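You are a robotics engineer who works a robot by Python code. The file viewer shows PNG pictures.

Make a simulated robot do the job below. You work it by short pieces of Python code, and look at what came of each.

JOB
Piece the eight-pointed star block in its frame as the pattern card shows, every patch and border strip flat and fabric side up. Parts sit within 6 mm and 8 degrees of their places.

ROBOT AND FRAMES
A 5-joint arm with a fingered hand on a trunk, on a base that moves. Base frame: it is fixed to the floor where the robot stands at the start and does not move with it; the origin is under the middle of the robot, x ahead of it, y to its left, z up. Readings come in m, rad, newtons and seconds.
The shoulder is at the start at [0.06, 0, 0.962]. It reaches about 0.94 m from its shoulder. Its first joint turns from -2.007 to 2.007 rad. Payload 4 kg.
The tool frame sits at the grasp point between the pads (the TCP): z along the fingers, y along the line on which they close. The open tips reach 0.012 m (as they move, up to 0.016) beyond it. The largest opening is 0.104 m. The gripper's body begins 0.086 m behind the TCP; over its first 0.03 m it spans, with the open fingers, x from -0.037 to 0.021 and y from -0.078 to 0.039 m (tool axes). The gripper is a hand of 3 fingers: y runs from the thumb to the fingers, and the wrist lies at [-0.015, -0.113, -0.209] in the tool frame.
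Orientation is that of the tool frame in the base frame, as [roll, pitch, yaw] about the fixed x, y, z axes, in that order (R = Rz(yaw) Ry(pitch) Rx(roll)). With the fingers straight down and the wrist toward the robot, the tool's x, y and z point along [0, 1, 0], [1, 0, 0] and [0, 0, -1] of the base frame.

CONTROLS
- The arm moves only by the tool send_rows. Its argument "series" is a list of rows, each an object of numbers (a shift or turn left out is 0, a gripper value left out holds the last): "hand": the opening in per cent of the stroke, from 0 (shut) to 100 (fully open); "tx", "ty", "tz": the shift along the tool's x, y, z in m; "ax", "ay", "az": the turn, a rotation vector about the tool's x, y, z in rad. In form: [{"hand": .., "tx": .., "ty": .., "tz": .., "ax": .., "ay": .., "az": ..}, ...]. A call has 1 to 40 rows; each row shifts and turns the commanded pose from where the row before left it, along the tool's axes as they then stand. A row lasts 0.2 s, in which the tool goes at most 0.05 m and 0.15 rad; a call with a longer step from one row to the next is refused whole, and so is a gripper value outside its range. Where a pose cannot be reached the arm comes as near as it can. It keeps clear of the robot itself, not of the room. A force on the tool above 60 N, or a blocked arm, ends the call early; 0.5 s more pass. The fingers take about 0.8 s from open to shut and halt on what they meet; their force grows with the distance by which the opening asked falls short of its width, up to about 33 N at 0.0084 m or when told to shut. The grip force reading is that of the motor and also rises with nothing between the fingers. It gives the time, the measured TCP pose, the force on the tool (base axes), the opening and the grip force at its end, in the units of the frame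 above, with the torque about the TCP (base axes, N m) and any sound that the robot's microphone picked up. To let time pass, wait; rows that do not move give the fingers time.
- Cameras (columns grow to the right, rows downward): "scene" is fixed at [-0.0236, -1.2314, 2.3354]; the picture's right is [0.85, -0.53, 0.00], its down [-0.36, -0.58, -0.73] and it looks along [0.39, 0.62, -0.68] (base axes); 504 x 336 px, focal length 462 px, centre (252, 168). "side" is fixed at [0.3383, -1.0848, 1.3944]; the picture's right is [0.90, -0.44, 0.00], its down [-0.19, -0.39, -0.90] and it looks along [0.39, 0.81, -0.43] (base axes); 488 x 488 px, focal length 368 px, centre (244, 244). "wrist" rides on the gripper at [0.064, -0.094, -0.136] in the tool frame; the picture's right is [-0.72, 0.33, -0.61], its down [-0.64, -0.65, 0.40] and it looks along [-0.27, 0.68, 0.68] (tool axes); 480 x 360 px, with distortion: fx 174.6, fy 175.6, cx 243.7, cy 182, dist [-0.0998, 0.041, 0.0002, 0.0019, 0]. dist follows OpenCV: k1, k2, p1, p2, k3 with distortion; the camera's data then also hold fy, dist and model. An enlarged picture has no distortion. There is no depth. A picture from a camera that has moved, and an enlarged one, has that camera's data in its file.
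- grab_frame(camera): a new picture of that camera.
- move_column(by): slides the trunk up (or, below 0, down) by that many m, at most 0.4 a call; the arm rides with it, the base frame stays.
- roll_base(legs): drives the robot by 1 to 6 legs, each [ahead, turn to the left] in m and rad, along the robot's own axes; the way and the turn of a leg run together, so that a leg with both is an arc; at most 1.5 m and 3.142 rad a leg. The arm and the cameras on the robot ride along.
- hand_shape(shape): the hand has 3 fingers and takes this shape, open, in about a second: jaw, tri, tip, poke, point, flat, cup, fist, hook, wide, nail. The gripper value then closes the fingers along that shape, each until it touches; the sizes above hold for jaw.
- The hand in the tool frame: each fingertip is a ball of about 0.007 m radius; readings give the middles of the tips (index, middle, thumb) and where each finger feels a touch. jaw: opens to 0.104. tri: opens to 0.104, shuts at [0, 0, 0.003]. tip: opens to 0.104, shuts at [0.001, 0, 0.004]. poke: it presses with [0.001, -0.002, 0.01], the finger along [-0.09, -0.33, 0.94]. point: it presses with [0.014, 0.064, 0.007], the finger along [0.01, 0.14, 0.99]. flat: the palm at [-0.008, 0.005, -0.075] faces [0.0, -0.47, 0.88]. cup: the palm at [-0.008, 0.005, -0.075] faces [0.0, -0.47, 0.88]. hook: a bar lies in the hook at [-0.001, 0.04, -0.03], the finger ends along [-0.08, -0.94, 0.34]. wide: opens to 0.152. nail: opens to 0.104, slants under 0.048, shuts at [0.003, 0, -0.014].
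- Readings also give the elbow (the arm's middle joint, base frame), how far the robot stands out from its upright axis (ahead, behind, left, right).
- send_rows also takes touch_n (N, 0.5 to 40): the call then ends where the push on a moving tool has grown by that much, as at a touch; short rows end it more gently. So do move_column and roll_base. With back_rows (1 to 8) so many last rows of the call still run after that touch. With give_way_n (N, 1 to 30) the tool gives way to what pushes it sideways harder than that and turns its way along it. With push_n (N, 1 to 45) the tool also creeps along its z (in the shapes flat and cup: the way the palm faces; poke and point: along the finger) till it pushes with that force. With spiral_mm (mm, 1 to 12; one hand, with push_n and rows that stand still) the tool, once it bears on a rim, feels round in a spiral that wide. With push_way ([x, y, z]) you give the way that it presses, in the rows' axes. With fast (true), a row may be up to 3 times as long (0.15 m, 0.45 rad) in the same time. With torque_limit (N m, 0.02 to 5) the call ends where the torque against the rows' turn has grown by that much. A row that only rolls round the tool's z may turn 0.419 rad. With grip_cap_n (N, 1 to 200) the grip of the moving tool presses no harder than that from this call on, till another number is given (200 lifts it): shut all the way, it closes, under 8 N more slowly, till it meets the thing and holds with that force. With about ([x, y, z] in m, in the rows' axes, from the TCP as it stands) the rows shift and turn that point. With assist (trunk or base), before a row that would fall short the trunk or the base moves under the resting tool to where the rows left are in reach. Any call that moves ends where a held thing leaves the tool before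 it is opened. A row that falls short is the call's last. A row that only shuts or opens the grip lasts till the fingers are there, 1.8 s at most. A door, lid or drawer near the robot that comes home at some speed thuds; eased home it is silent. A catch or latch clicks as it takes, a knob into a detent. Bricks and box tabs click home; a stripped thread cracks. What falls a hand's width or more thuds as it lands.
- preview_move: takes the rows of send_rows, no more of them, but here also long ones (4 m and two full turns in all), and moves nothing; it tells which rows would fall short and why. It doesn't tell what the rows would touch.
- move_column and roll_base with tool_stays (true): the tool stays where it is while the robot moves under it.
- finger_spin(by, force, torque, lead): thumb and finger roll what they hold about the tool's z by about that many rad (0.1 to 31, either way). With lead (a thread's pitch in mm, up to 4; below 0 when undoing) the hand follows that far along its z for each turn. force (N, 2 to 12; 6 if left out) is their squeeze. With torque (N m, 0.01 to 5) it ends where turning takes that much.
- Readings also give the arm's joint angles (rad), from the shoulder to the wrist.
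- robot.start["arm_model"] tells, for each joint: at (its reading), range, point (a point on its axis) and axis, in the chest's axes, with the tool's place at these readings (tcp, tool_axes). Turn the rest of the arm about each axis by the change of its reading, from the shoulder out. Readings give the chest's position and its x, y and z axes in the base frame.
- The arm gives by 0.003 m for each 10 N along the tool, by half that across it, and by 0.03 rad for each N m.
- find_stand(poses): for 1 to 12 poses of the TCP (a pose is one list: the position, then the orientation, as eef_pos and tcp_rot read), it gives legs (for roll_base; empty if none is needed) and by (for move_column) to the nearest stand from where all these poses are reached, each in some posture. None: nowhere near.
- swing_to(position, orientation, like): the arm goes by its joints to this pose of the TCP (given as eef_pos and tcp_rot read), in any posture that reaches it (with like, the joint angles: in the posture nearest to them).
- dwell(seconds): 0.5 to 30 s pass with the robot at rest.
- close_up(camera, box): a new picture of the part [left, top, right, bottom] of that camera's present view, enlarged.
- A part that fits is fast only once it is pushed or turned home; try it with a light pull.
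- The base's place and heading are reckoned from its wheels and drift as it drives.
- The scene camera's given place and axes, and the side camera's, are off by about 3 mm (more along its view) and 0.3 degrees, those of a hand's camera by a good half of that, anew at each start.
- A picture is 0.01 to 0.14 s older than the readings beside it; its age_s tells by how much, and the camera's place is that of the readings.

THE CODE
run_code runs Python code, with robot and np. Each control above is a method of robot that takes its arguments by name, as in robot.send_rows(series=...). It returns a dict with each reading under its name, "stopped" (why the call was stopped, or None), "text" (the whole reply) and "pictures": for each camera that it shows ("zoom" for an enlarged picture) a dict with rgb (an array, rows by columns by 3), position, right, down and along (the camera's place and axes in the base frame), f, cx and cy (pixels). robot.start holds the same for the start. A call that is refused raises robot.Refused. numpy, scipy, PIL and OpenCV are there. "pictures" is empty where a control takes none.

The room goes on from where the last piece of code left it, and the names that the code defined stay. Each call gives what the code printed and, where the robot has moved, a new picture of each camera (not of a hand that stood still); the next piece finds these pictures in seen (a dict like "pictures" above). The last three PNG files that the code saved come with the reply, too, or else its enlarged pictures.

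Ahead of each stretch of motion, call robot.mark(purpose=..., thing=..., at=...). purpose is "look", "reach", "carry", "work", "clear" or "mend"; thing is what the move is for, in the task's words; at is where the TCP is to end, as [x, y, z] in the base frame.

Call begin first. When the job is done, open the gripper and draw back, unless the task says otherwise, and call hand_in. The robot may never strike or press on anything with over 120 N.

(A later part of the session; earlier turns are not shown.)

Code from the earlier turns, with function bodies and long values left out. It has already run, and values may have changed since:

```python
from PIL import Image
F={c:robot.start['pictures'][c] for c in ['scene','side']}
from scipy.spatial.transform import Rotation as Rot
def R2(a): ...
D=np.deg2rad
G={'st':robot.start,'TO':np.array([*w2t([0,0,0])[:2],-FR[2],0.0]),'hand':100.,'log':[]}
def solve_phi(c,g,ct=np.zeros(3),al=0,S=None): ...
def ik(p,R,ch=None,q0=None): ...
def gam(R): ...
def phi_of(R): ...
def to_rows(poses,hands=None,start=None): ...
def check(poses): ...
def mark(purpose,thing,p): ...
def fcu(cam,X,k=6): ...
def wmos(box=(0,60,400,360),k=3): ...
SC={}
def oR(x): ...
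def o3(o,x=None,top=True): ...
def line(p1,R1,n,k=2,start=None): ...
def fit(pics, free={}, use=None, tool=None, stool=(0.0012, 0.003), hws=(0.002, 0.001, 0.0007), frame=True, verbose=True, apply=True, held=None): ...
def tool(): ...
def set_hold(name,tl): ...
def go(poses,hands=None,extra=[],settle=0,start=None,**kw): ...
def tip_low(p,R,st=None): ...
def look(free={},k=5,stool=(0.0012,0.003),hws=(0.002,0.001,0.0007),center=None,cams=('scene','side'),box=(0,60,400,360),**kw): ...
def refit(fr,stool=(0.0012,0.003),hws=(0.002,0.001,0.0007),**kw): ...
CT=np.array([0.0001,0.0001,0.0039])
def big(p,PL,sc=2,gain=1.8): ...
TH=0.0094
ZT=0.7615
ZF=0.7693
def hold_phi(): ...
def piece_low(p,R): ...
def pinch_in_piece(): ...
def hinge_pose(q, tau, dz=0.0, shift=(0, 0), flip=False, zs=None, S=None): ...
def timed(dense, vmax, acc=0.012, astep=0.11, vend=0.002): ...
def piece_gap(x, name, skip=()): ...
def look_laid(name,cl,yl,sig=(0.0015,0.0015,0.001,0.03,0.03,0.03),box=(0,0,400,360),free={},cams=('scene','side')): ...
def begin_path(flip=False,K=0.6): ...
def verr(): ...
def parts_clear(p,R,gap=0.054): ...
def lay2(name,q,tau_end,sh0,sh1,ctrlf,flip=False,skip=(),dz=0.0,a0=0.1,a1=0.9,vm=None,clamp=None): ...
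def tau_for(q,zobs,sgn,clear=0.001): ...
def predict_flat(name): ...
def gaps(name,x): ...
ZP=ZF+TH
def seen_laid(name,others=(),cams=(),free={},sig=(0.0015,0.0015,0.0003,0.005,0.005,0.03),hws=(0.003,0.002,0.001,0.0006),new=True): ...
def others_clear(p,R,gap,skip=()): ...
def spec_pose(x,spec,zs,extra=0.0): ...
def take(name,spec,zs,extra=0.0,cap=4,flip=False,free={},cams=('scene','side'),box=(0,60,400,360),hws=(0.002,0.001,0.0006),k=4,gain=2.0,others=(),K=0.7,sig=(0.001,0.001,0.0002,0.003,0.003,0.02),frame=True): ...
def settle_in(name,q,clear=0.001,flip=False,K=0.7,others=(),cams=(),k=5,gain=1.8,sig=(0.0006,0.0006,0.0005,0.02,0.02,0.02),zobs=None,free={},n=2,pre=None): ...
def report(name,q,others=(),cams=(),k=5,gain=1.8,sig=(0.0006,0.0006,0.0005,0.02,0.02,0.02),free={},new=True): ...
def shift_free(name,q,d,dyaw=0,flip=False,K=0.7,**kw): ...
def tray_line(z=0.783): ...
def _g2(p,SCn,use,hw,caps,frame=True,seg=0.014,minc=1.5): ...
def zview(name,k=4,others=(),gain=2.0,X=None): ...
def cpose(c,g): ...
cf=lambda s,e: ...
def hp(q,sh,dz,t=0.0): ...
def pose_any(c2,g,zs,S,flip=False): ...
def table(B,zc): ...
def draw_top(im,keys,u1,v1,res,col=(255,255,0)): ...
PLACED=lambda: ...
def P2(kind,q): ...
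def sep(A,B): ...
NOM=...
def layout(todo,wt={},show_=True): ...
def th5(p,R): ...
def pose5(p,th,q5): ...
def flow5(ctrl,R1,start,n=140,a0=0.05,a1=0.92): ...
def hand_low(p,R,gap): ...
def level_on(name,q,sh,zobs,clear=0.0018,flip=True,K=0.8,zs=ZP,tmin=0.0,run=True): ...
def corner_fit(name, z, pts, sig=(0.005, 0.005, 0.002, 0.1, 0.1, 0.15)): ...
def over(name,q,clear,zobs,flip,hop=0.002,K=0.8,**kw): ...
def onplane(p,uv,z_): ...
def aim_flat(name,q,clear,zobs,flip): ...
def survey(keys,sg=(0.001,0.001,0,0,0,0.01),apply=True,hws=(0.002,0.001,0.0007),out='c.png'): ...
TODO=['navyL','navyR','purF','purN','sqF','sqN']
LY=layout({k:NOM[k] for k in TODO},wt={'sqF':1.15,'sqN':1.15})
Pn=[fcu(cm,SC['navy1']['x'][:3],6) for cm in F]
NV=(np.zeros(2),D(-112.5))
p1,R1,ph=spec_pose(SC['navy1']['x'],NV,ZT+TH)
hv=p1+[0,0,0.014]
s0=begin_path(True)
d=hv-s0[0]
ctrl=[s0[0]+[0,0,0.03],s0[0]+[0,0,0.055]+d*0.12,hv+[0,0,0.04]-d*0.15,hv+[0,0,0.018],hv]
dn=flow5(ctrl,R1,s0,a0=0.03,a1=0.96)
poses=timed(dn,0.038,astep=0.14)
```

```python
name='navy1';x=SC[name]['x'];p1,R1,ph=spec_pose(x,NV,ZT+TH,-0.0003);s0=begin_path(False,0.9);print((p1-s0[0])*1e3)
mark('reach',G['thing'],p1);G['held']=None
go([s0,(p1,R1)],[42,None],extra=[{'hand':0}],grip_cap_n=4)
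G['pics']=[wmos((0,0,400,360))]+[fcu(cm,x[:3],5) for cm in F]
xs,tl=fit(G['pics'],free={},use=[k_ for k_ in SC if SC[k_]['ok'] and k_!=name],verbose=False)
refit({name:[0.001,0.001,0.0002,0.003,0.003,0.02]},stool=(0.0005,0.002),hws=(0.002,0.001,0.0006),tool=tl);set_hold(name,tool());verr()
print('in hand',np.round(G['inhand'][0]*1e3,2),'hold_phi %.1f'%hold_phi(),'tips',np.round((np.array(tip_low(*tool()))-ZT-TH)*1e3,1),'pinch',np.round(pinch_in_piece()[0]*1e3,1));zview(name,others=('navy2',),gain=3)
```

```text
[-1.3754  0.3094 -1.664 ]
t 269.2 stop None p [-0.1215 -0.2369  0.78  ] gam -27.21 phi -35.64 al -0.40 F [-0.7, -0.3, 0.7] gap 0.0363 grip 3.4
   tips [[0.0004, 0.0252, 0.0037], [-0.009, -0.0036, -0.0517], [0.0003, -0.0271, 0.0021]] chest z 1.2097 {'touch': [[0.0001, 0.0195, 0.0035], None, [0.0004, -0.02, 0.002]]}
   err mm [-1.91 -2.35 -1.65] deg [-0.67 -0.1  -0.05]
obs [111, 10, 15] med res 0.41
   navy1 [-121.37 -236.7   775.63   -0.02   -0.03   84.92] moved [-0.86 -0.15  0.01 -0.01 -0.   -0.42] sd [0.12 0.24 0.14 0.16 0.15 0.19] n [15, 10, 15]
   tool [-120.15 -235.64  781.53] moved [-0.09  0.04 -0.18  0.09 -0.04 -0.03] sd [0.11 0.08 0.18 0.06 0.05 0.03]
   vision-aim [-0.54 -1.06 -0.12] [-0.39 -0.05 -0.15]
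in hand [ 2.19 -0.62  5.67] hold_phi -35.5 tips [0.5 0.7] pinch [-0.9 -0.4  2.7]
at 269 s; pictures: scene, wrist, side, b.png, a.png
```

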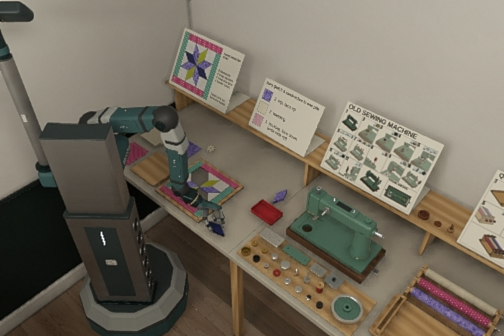

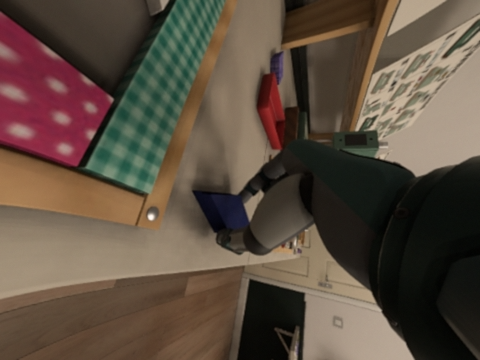

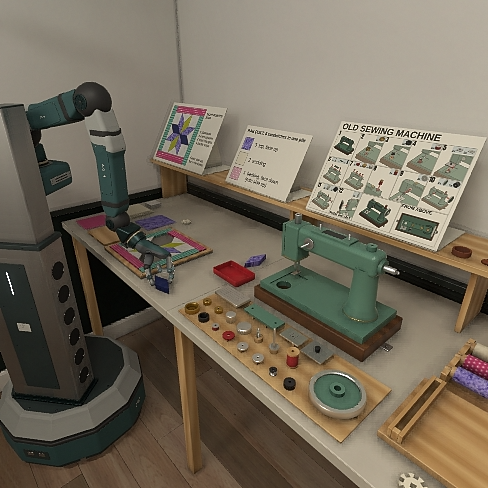

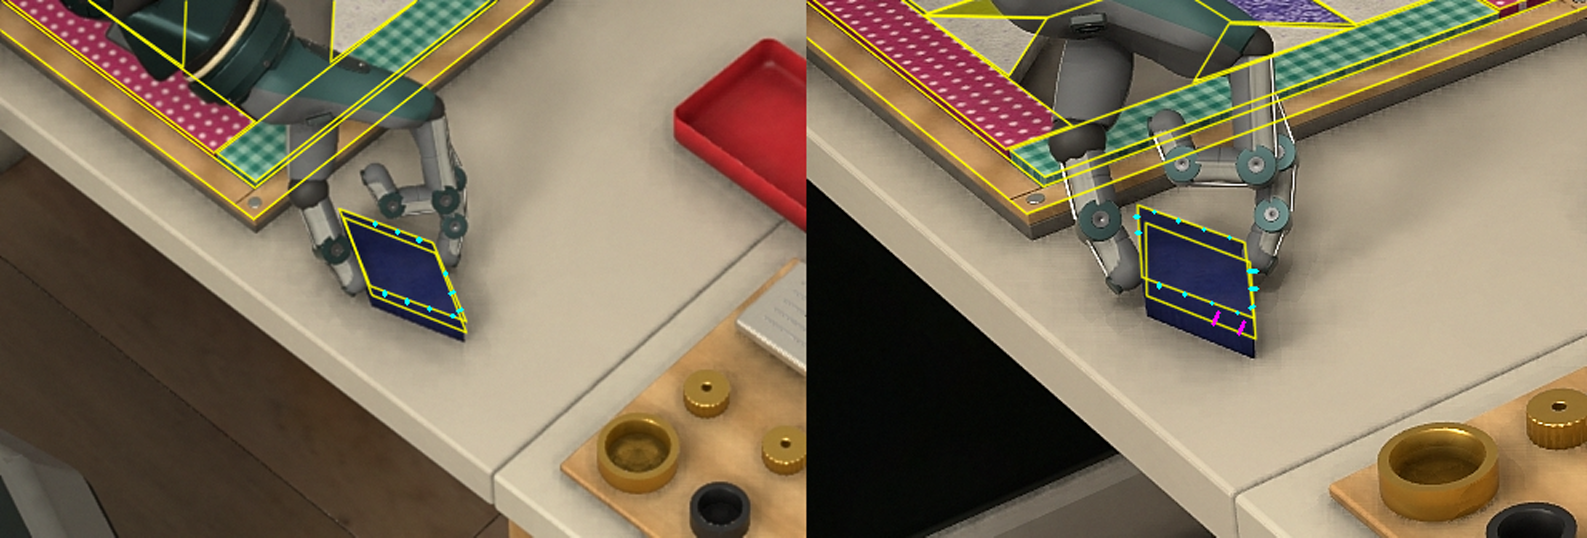

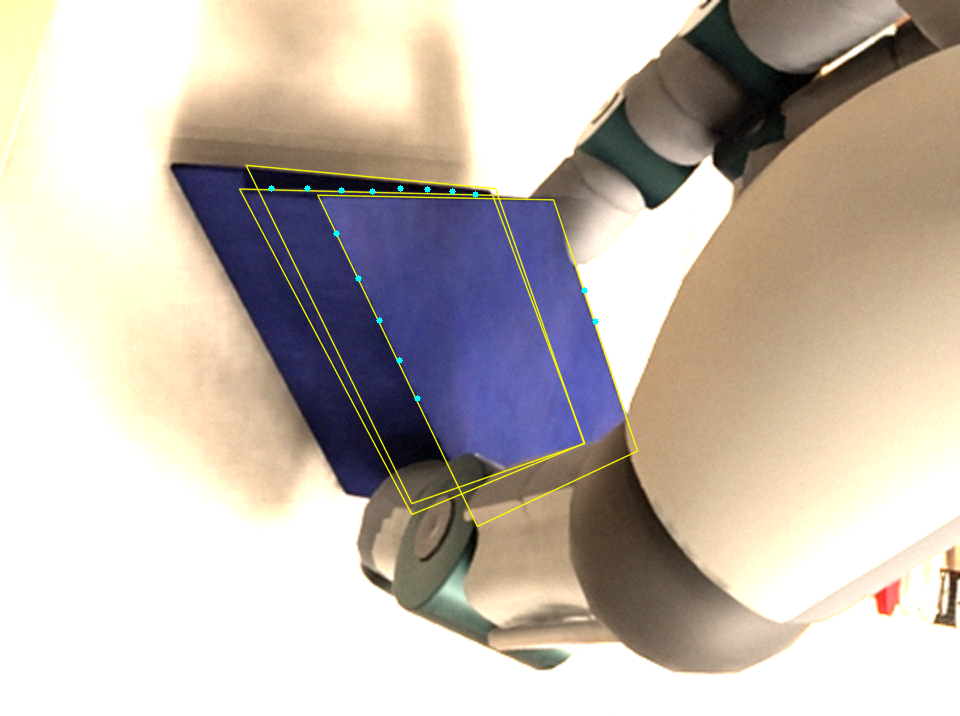

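```python
qN=LY['navyL'].copy();te=tau_for(qN,(ZF,ZP),1,0.004);print(np.degrees(te))
def cfN(s,e):
    d=e-s;d[2]=0
    return [s+[0,0,0.03],s+[0,0,0.062]+d*0.15,e+[0,0,0.04]-d*0.12,e+[0,0,0.018]]
poses=lay2('navy1',qN,te,(0.014,0.008),(0.0065,0.0035),cfN,skip=('navy2',),a0=0.1,a1=0.9)
for x in poses: print(np.round(x[0],4),'phi %.1f'%np.degrees(phi_of(x[1])),np.round(piece_low(*x)[:,2].min(),4))
```

```text
14.657779682116923
tilt 44.2 gap on the way (np.float64(0.004784843528614), 'green1') on the arc (np.float64(0.0033287564087056062), 'triA2') room 0.0904
n 17 bad [] q_end [ 1.245   1.0434  2.3447 -0.9165  0.3129] wrist dist 0.313 0.421
clear [0.1458 0.1225 0.1626 0.2773 0.304  0.2517] tips end [0.782  0.7827]
[-0.1196 -0.2346  0.7898] phi -35.3 0.779
[-0.1164 -0.2282  0.8071] phi -35.3 0.7964
[-0.1058 -0.2071  0.8248] phi -33.2 0.8122
[-0.0896 -0.1751  0.8358] phi -28.0 0.8187
[-0.073  -0.1422  0.8418] phi -21.5 0.8191
[-0.0583 -0.1129  0.8449] phi -15.1 0.8172
[-0.0447 -0.0859  0.8466] phi -9.0 0.8143
[-0.0309 -0.0586  0.8472] phi -3.1 0.8109
[-0.0153 -0.0276  0.8465] phi 2.9 0.8064
[-0.0008  0.0012  0.8435] phi 7.5 0.8008
[0.0106 0.0238 0.8376] phi 10.2 0.7936
[0.0182 0.0388 0.8279] phi 10.3 0.7839
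[0.0209 0.0442 0.8165] phi 10.3 0.7725
[0.0221 0.046  0.8097] phi 10.5 0.7656
[0.0236 0.0485 0.8038] phi 10.8 0.7595
[0.0243 0.0502 0.7974] phi 11.0 0.7531
[0.0244 0.051  0.7926] phi 11.0 0.7482
at 269 s; pictures: none, as the robot has not moved
```

```python
name='navy1';mark('carry',G['thing'],poses[-1][0]);go(poses,settle=1)
look_laid(name,*G['pin'],cams=('scene','side'),sig=(0.002,0.002,0.001,0.04,0.04,0.04));verr();zview(name,others=('triA2','purB1','green1','teal1'),k=3,gain=2.2);xf=predict_flat(name)
print(np.round(o3(SC[name],top=False),4),np.round(xf[[0,1,5]]*[1e3,1e3,57.3],2),gaps(name,xf),piece_gap(SC[name]['x'],name),pinch_in_piece())
```

```text
t 273.1 stop None p [0.0217 0.0518 0.7918] gam -44.74 phi 11.17 al -0.26 F [1.4, 0.5, -0.8] gap 0.0369 grip 4.3
   tips [[0.0004, 0.0252, 0.0037], [-0.0088, -0.0037, -0.0545], [0.0003, -0.0271, 0.0021]] chest z 1.2097 {'touch': [[-0.0001, 0.0208, 0.0044], None, [0.0005, -0.0207, 0.0029]]}
   err mm [-2.71  0.84 -0.8 ] deg [-0.07 -0.29  0.07]
tilt now 13.8
obs [255, 10, 11] med res 0.28
   navy1 [ 24.72  53.14 785.95  -6.03 -13.95  68.85] moved [ 0.1  -0.05  0.23 -0.8  -1.14  1.64] sd [0.18 0.28 0.39 0.94 0.82 0.4 ] n [20, 10, 11]
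   tool [ 23.54  51.25 791.95] moved [ 0.  0.  0.  0.  0. -0.] sd [0.04 0.04 0.05 0.02 0.03 0.02]
   reading-vision [-1.81  0.55 -0.15] in hand [ 0.97 -0.51  6.3 ] change [ 0.07  0.11 -0.22] [ 0.03  1.36 -1.63] hold_phi -4.0 
   tips low [0.7814 0.782 ] piece low [0.7943 0.7791 0.7685 0.7837]
   vision-aim [-0.9   0.29 -0.65] [ 0.09 -0.18 -0.23]
[[0.0437 0.1027 0.7943]
 [0.0051 0.0622 0.7791]
 [0.0075 0.0053 0.7685]
 [0.046  0.0458 0.7837]] [26.79 55.24 68.85] {'teal1': -3.12, 'triA2': 1.7} (np.float64(0.0026500297900970554), 'triA2') (array([-0.0009, -0.0003,  0.0025]), array([-0.4041, -0.9147,  0.0033]))
at 273 s; pictures: scene, wrist, side, b.png, a.png
```

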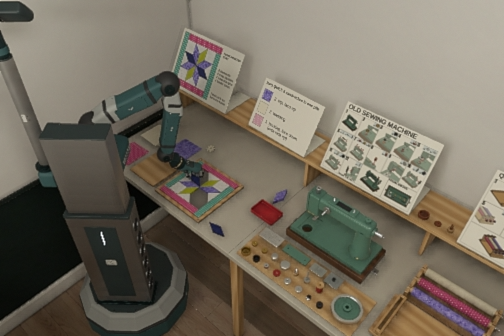

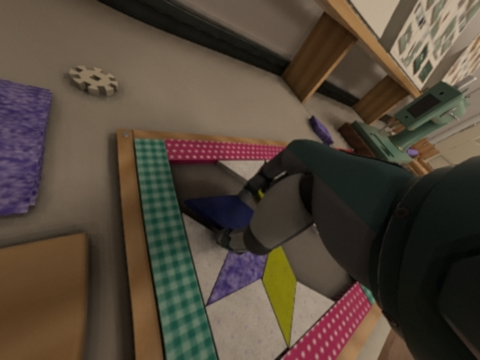

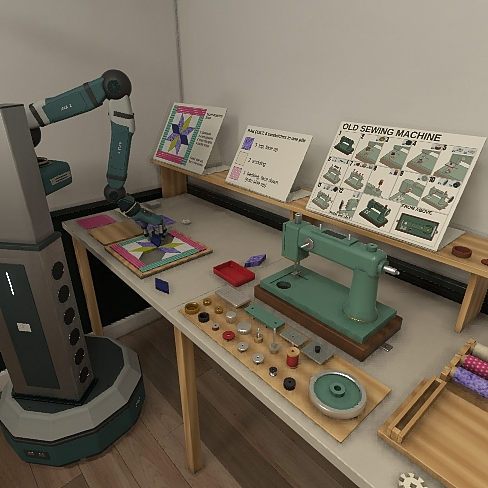

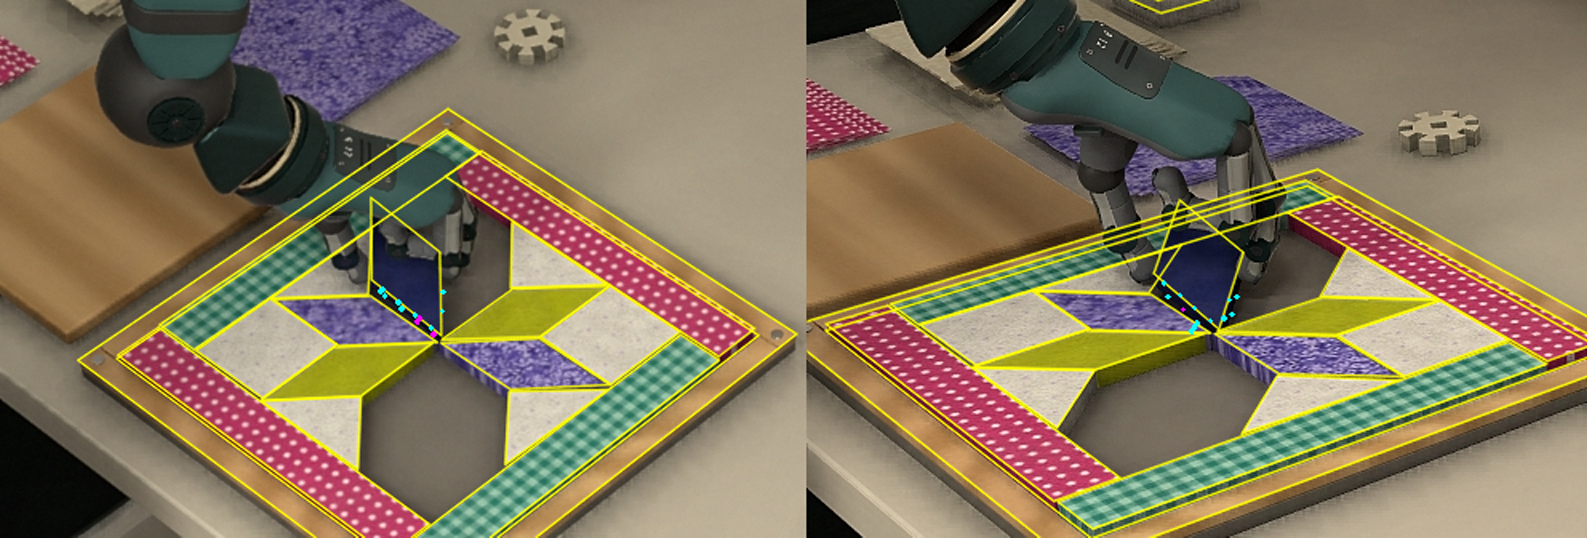

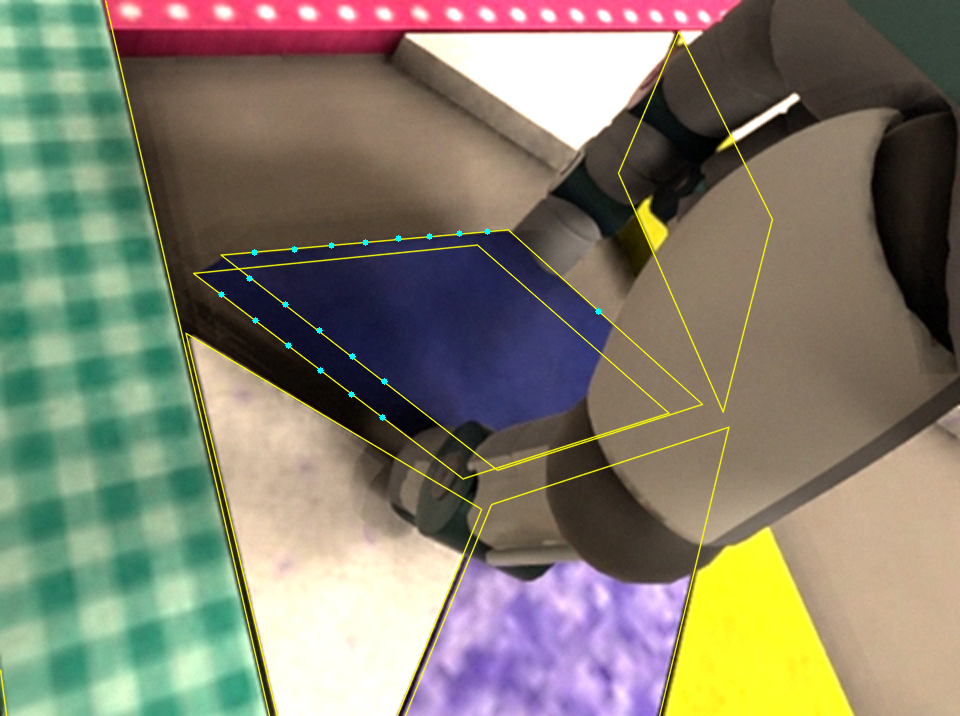

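```python
te=tau_for(qN,(ZF,ZP),1,0.0018);print(np.degrees(te))
for sh in[(0,0),(0.0004,0.0004),(0.0007,0.0005)]:
    h=hinge_pose(qN,te,0,sh);print(sh,piece_gap(h[2],name),piece_gap(h[2],name,('purB1',)),gaps(name,np.r_[qN[:2]+sh,ZF+TH/2,0,0,qN[2]]))
h=hinge_pose(qN,te,0,(0.0006,0.0005));s0=begin_path(False,0.8);print(np.round((h[0]-s0[0])*1e3,2))
pin=pinch_in_piece();mark('carry',G['thing'],h[0]);go(line(h[0],h[1],3,start=s0),settle=1)
def after_hinge(name,pin,others,k=3,gain=2.2,cams=('scene','side'),free={},sig=(0.001,0.001,0.0007,0.025,0.025,0.025)):
    look_laid(name,*pin,cams=cams,sig=sig,free=free);verr();zview(name,others=others,k=k,gain=gain);xf=predict_flat(name)
    print(np.round(o3(SC[name],top=False),4),np.round(xf[[0,1,5]]*[1e3,1e3,57.3],2),gaps(name,xf),piece_gap(SC[name]['x'],name))
after_hinge(name,pin,('triA2','purB1','green1','teal1'))
```

```text
12.3195176555563
(0, 0) (np.float64(-0.0001935586674810196), 'purB1') (np.float64(0.001094917391720693), 'green2') {'teal1': 1.2, 'green1': 2.92, 'green2': 3.16, 'triA2': 1.19, 'purB1': 0.87, 'purB2': 2.7}
(0.0004, 0.0004) (np.float64(-0.00017647071212741034), 'purB1') (np.float64(0.0011424275618442683), 'purB2') {'teal1': 0.79, 'green1': 2.92, 'green2': 3.56, 'triA2': 1.19, 'purB1': 1.27, 'purB2': 3.12}
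(0.0007, 0.0005) (np.float64(0.0001234409446050925), 'purB1') (np.float64(0.0010641043956044548), 'green2') {'teal1': 0.69, 'green1': 2.78, 'green2': 3.86, 'triA2': 1.33, 'purB1': 1.57, 'purB2': 3.4}
[-4.63 -2.52 -1.9 ]
t 274.0 stop None p [0.0177 0.0485 0.7897] gam -46.30 phi 11.52 al -0.31 F [0.7, 0.4, 2.6] gap 0.0368 grip 3.9
   tips [[0.0004, 0.0252, 0.0037], [-0.0094, -0.0034, -0.0549], [0.0003, -0.0271, 0.0021]] chest z 1.2098 {'touch': [[0.0005, 0.0212, 0.0037], None, [-0.0015, -0.0231, 0.0053]]}
   err mm [-1.22 -0.16 -0.7 ] deg [-0.33 -0.11  0.1 ]
tilt now 12.8
obs [281, 6, 7] med res 0.31
   navy1 [ 20.12  49.38 784.73  -5.58 -12.48  67.04] moved [ 0.4  -0.04  0.02 -0.42 -0.79 -0.4 ] sd [0.18 0.27 0.37 0.84 0.72 0.38] n [20, 6, 7]
   tool [ 18.54  47.61 790.76] moved [-0. -0.  0.  0. -0. -0.] sd [0.04 0.04 0.05 0.02 0.03 0.02]
   reading-vision [-0.87  0.87 -1.06] in hand [ 1.11 -0.21  6.38] change [0.26 0.3  0.04] [-0.15  0.88  0.39] hold_phi -2.0 
   tips low [0.7803 0.7808] piece low [0.7917 0.778  0.7686 0.7823]
   vision-aim [-0.36 -1.03  0.36] [-0.14 -0.08 -0.01]
[[0.0408 0.0985 0.7917]
 [0.0007 0.059  0.778 ]
 [0.0011 0.0018 0.7686]
 [0.0411 0.0413 0.7823]] [21.95 51.08 67.04] {'teal1': 1.68, 'green1': 2.41, 'green2': 3.72, 'triA2': 2.02, 'purB1': 1.43, 'purB2': 2.82} (np.float64(-0.00020724045108282048), 'purB1')
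at 274 s; pictures: scene, wrist, side, b.png, a.png
```

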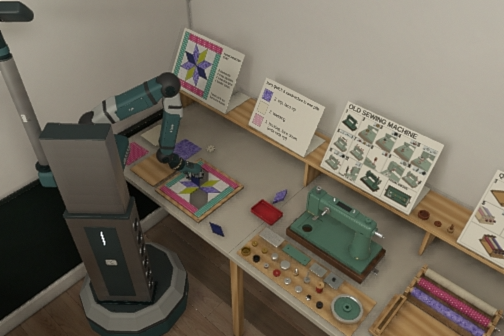

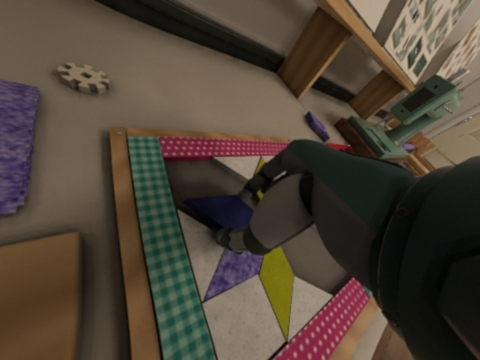

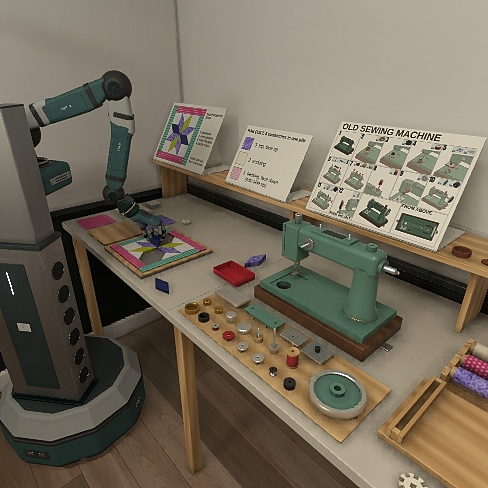

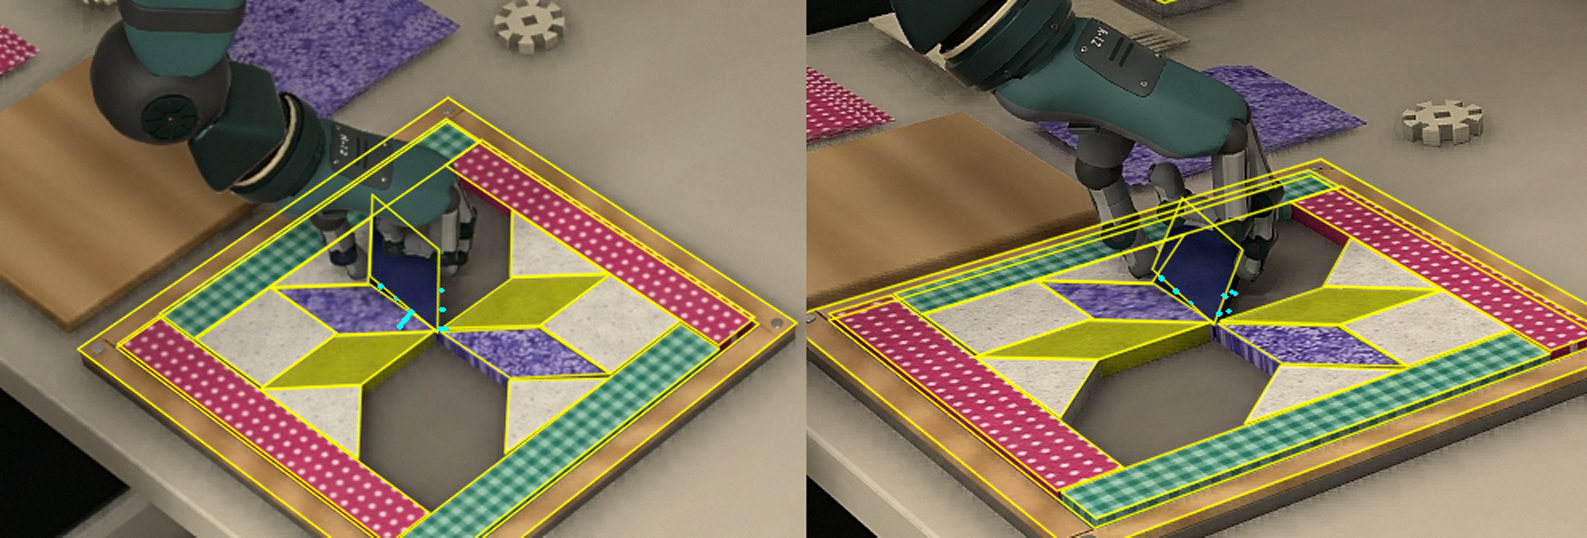

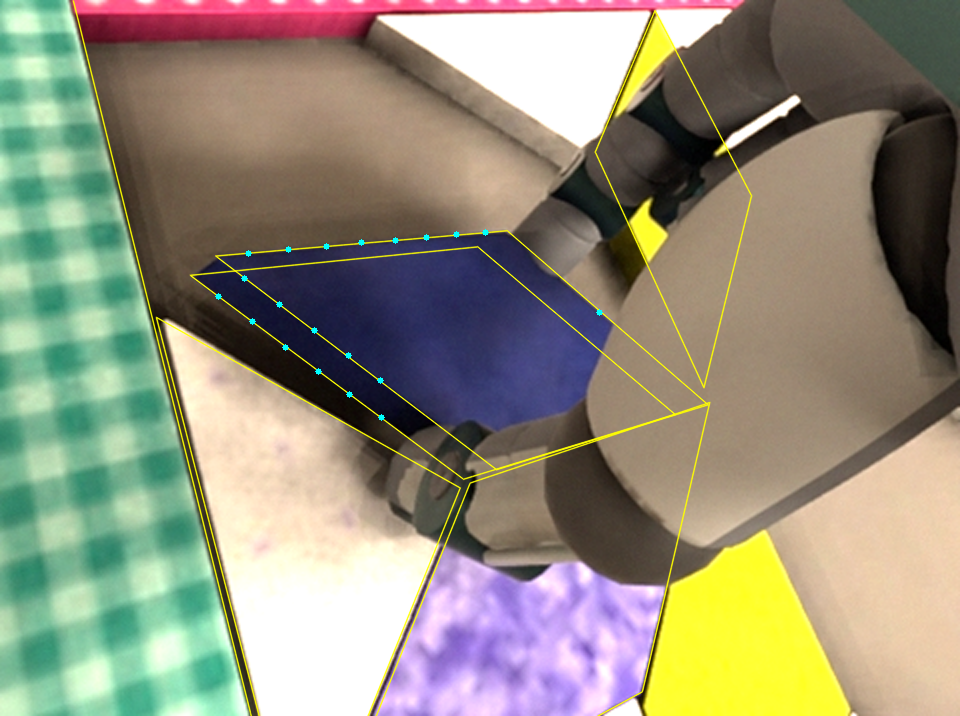

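```python
G['fine']=('navy1','triA2','purB1')
refit({'triA2':[0.001,0.001,0,0,0,0.015],'purB1':[0.0006,0.0006,0,0,0,0.008]},stool=(0.0003,0.001),tool=tool(),hws=(0.0015,0.001,0.0006));G['fine']=('navy1',)
xf=predict_flat(name);print(gaps(name,xf),gaps('triA2',SC['triA2']['x']));zview(name,others=('triA2','purB1','sqA2','teal1'),k=3,gain=1.5,X=np.array([0,0.07,ZP]))
```

```text
obs [300, 23, 23] med res 0.33
   triA2 [ -0.83  87.28 774.     0.     0.   -90.44] moved [-0.19 -0.45  0.    0.    0.   -0.57] sd [0.16 0.09 0.   0.   0.   0.23] n [23, 7, 7]
   purB1 [-21.28  50.41 773.98  -0.     0.   112.36] moved [-0.48  0.48  0.    0.    0.   -0.07] sd [0.12 0.24 0.   0.   0.   0.26] n [16, 16, 16]
   tool [ 18.51  47.57 790.79] moved [-0.03 -0.04  0.03  0.01 -0.01  0.01] sd [0.04 0.04 0.05 0.02 0.03 0.02]
{'teal1': 1.68, 'green1': 2.41, 'green2': 3.72, 'triA2': 2.03, 'purB1': 1.98, 'purB2': 2.82} {'teal1': 1.14, 'sqA2': 0.56, 'navy1': 1.89, 'purB1': 0.67}
at 274 s; pictures: b.png, a.png
```

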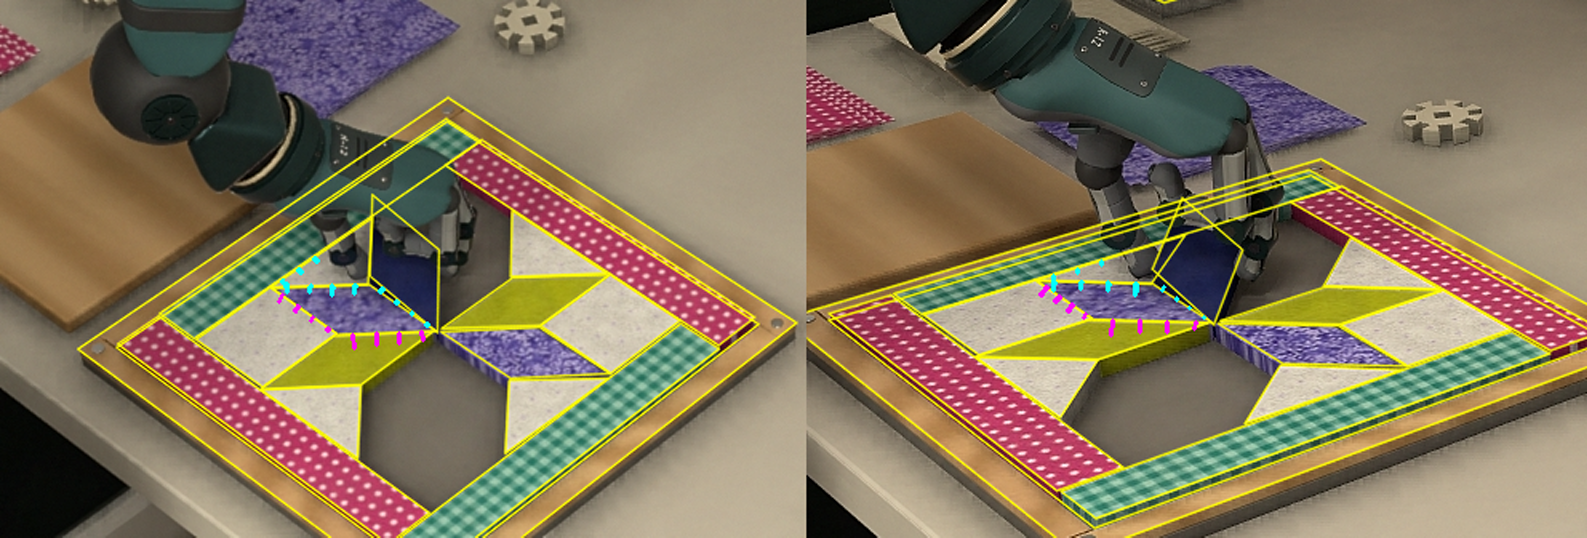

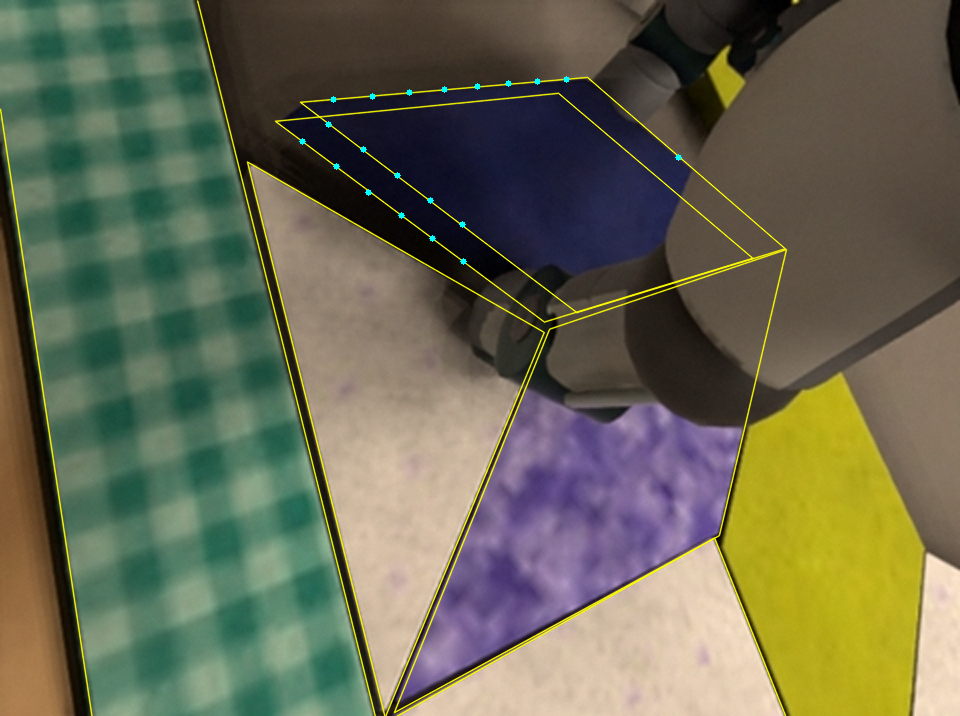

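```python
def let_go(name,d,open_pct,others,dyaw=0,flip=False,cams=('scene','side'),free={},sig=(0.0015,0.0015,0.001,0.02,0.02,0.03),purpose='clear'):
    xf=predict_flat(name);p,R=tool();s0=begin_path(flip,1.0);e=solve_phi(p+R@CT+np.array(d),gam(R)+dyaw,CT,np.arcsin(-R[2,1]))[:2]
    print('move',np.round((e[0]-s0[0])*1e3,2),np.round(np.degrees(Rot.from_matrix(e[1]@s0[1].T).as_rotvec()),2))
    mark(purpose,G['thing'],e[0]);go([e],settle=1,extra=[{'hand':float(open_pct)}]);xf[:2]+=d[:2];xf[5]+=dyaw;G['held']=None;SC[name]['x']=xf
    seen_laid(name,others,cams,free,sig,(0.003,0.002,0.001,0.0006));print(np.round(o3(SC[name],top=False),4))
p,R=tool(); print(np.degrees(Rot.from_matrix(solve_phi(p+R@CT,gam(R),CT,np.arcsin(-R[2,1]))[1]@R.T).as_rotvec()),np.degrees(Rot.from_matrix(solve_phi(p+R@CT,gam(R),CT,-np.arcsin(-R[2,1]))[1]@R.T).as_rotvec()))
```

```text
[-0.0275  0.0334 -0.0305] [0.1012 0.3268 0.03  ]
at 274 s; pictures: none, as the robot has not moved
```

```python
let_go('navy1',[-0.0005,0.0006,0.0011],50,('triA2','purB1','green1','teal1'),dyaw=D(0.3))
```

```text
move [-0.42  0.59  1.85] [-0.16  0.18  0.36]
t 275.5 stop None p [0.0173 0.0482 0.791 ] gam -46.30 phi 11.52 al -0.31 F [0.1, 0.2, 0.1] gap 0.0522 grip 0.1
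   tips [[0.0003, 0.0325, 0.0038], [-0.0089, -0.0031, -0.0485], [0.0006, -0.0335, 0.0027]] chest z 1.2097 {}
   err mm [-0.75 -0.   -0.89] deg [-0.04 -0.2  -0.17]
obs [273, 10, 16] med res 0.36
   navy1 [ 21.2   50.61 773.47  -1.64  -0.73  67.03] moved [-0.25 -1.07 -0.53 -1.64 -0.73 -0.31] sd [0.16 0.2  0.2  0.56 0.39 0.26] n [17, 10, 16]
   tool [ 18.45  47.52 791.57] moved [-0.01 -0.   -0.    0.   -0.   -0.  ] sd [0.04 0.04 0.05 0.02 0.03 0.02]
   gaps {'teal1': 2.17, 'green1': 2.7, 'green2': 2.83, 'triA2': 1.74, 'purB1': 1.09, 'purB2': 2.49}
[[0.0422 0.0999 0.7695]
 [0.001  0.0593 0.7681]
 [0.0005 0.0013 0.7681]
 [0.0417 0.042  0.7694]]
at 276 s; pictures: scene, wrist, side, b.png, a.png
```

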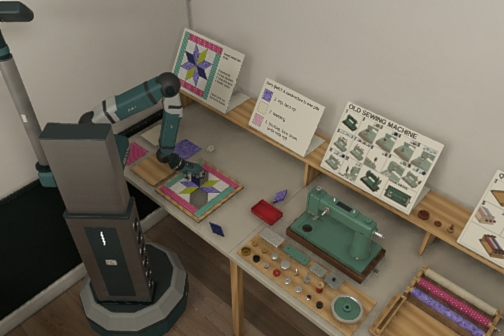

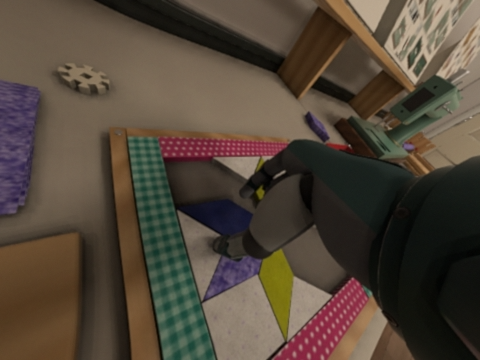

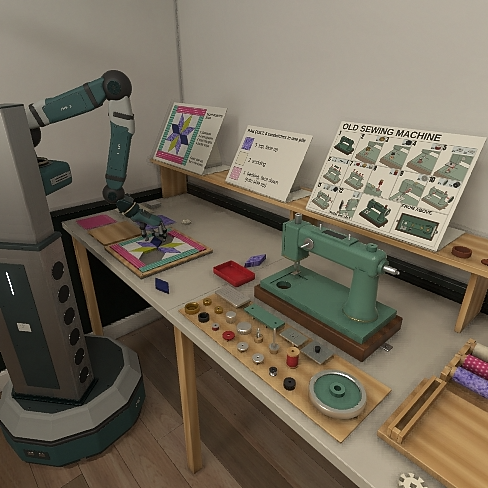

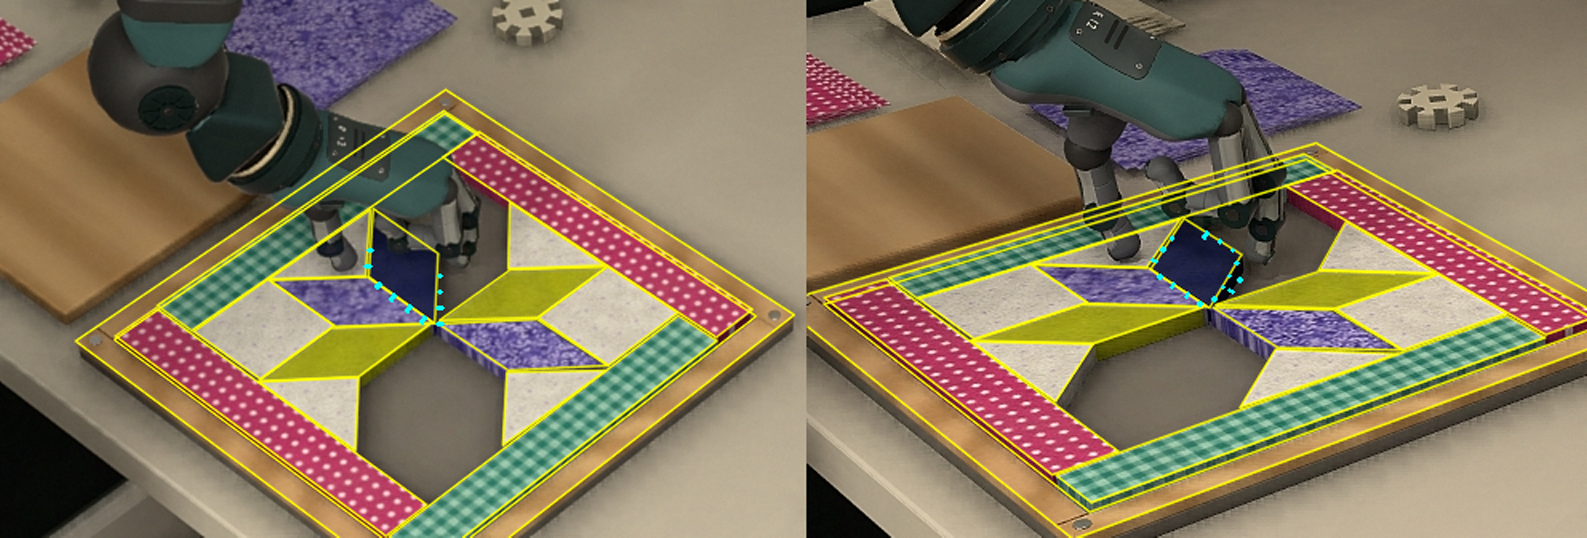

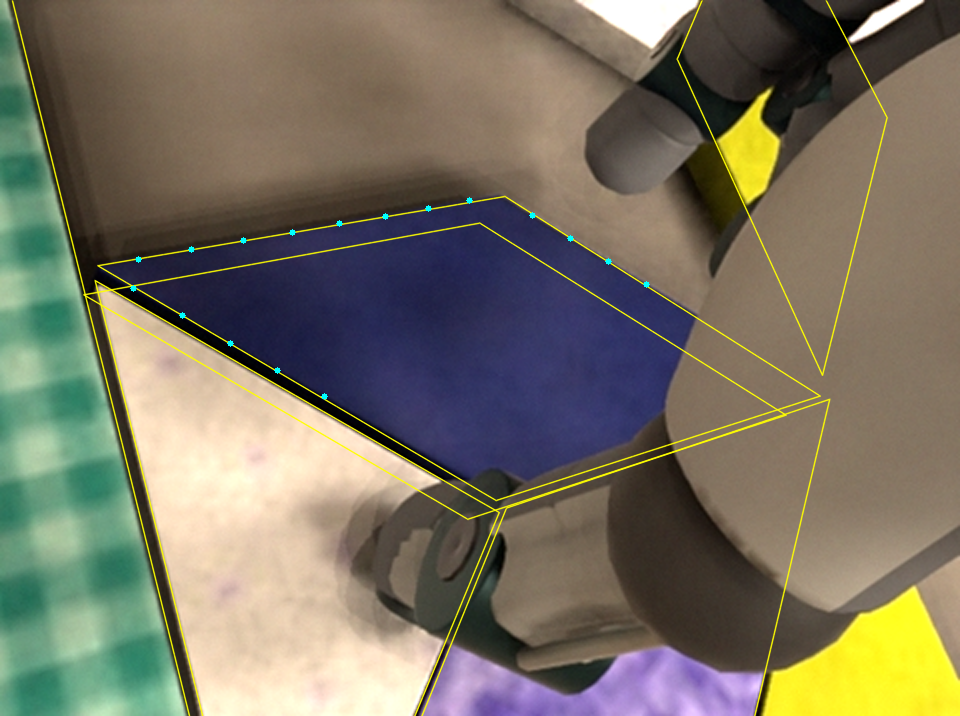

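```python
name='navy1';SC[name]['x'][2:5]=[ZF+TH/2,0,0];seen_laid(name,('triA2','purB1'),sig=(0.001,0.001,0,0,0,0.01),hws=(0.001,0.0006),new=False)
x=SC[name]['x'];IX=np.array([0.0,0.0327,0.0038]);p,R=tool();g=gam(R)
nrm=R2(x[5]-D(112.5))@[1,0];ci=(p+R@IX);print('index now',ci,'out of the edge',((ci[:2]-x[:2])@nrm-0.02047)*1e3,'along',((ci[:2]-x[:2])@[-nrm[1],nrm[0]])*1e3)
cA=np.r_[x[:2]+nrm*(0.02047+0.0072+0.0025),ZP+0.0003];cB=np.r_[x[:2]+nrm*(0.02047+0.0072),ZP+0.0003];cC=cB+[-0.0011,0.0017,0]
A,B,C=[solve_phi(c,g,IX,D(11))[:2] for c in(cA,cB,cC)]
s0=begin_path(False,0.8);poses=line(*A,3,start=s0)+[B,C];check(poses)
for x_ in poses: print(np.round(x_[0],4),np.round(tip_low(*x_),4),others_clear(*x_,0.052,(name,)))
```

```text
obs [274, 10, 16] med res 0.36
   navy1 [ 21.18  50.63 774.     0.     0.    67.21] moved [-0.03  0.02  0.    0.    0.    0.18] sd [0.14 0.19 0.   0.   0.   0.22] n [18, 10, 16]
   tool [ 18.45  47.52 791.58] moved [-0.   -0.01  0.01  0.   -0.    0.  ] sd [0.04 0.04 0.05 0.02 0.03 0.02]
   gaps {'teal1': 2.08, 'green1': 2.49, 'green2': 3.1, 'triA2': 1.66, 'purB1': 1.35, 'purB2': 2.27}
index now [0.0416 0.0244 0.7879] out of the edge 12.545903107061 along -3.98715148043155
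n 5 bad [] q_end [ 1.2467  0.978   2.2874 -0.5968  0.3063] wrist dist 0.34 0.359
[0.0187 0.0485 0.791 ] [0.7788 0.782 ] (0.0013, 'triA2')
[0.0194 0.0501 0.7896] [0.7743 0.7839] (0.0032, 'triA2')
[0.0198 0.051  0.7889] [0.7721 0.7848] (0.0041, 'triA2')
[0.018  0.0527 0.7889] [0.7721 0.7848] (0.0041, 'triA2')
[0.0169 0.0544 0.7889] [0.7721 0.7848] (0.0041, 'triA2')
at 276 s; pictures: b.png, a.png
```

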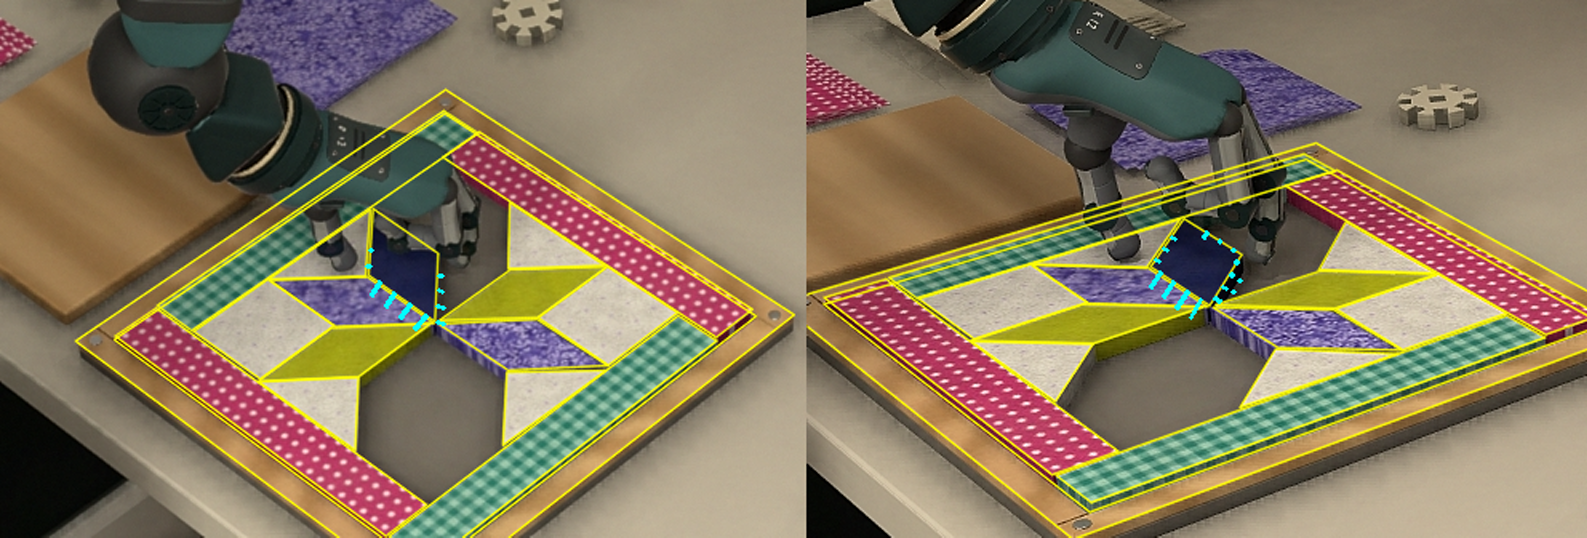

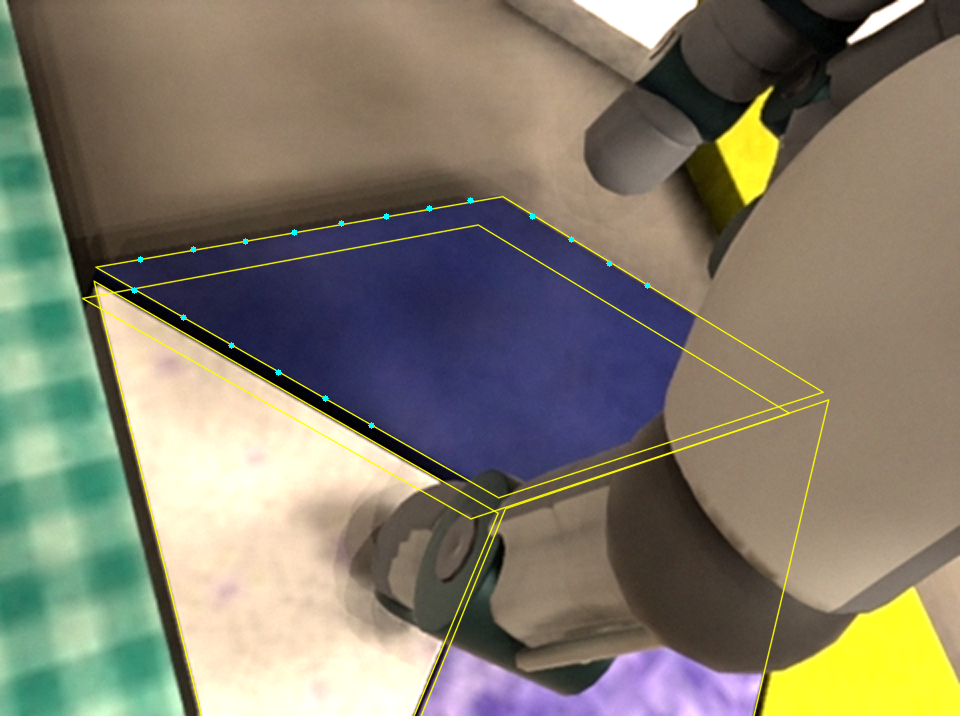

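```python
mark('work','navy diamond patch',C[0]);go(poses,settle=1,touch_n=3)
SC[name]['x'][:2]+=[-0.001,0.0015];G['fine']=('navy1','triA2')
seen_laid(name,('triA2','purB1','teal1','green1'),cams=('scene','side'),free={'triA2':[0.0007,0.0007,0,0,0,0.01]},sig=(0.001,0.001,0,0,0,0.015),hws=(0.002,0.001,0.0006));verr()
```

```text
t 277.0 stop None p [0.0161 0.0554 0.7873] gam -44.35 phi 7.99 al 10.65 F [0.5, -0.6, -0.4] gap 0.0527 grip 0.1
   tips [[0.0003, 0.0325, 0.0038], [-0.0095, -0.0028, -0.0467], [0.0007, -0.035, 0.0036]] chest z 1.2097 {}
   err mm [-0.81  0.93 -1.58] deg [-0.21 -0.14  0.53]
obs [305, 21, 25] med res 0.36
   navy1 [ 20.26  51.78 774.     0.     0.    67.42] moved [ 0.09 -0.35  0.    0.    0.    0.21] sd [0.13 0.19 0.   0.   0.   0.22] n [17, 10, 14]
   triA2 [ -0.89  87.32 774.     0.     0.   -90.49] moved [-0.06  0.04  0.    0.    0.   -0.05] sd [0.16 0.09 0.   0.   0.   0.21] n [21, 11, 11]
   tool [ 17.39  54.55 788.48] moved [-0.01 -0.    0.01  0.   -0.   -0.  ] sd [0.04 0.04 0.05 0.02 0.03 0.02]
   gaps {'teal1': 0.85, 'green1': 3.77, 'green2': 2.36, 'triA2': 0.06, 'purB1': 0.61, 'purB2': 3.54}
   vision-aim [ 0.48  0.11 -0.4 ] [-0.04 -0.06  0.3 ]
at 277 s; pictures: scene, wrist, side, b.png, a.png
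```

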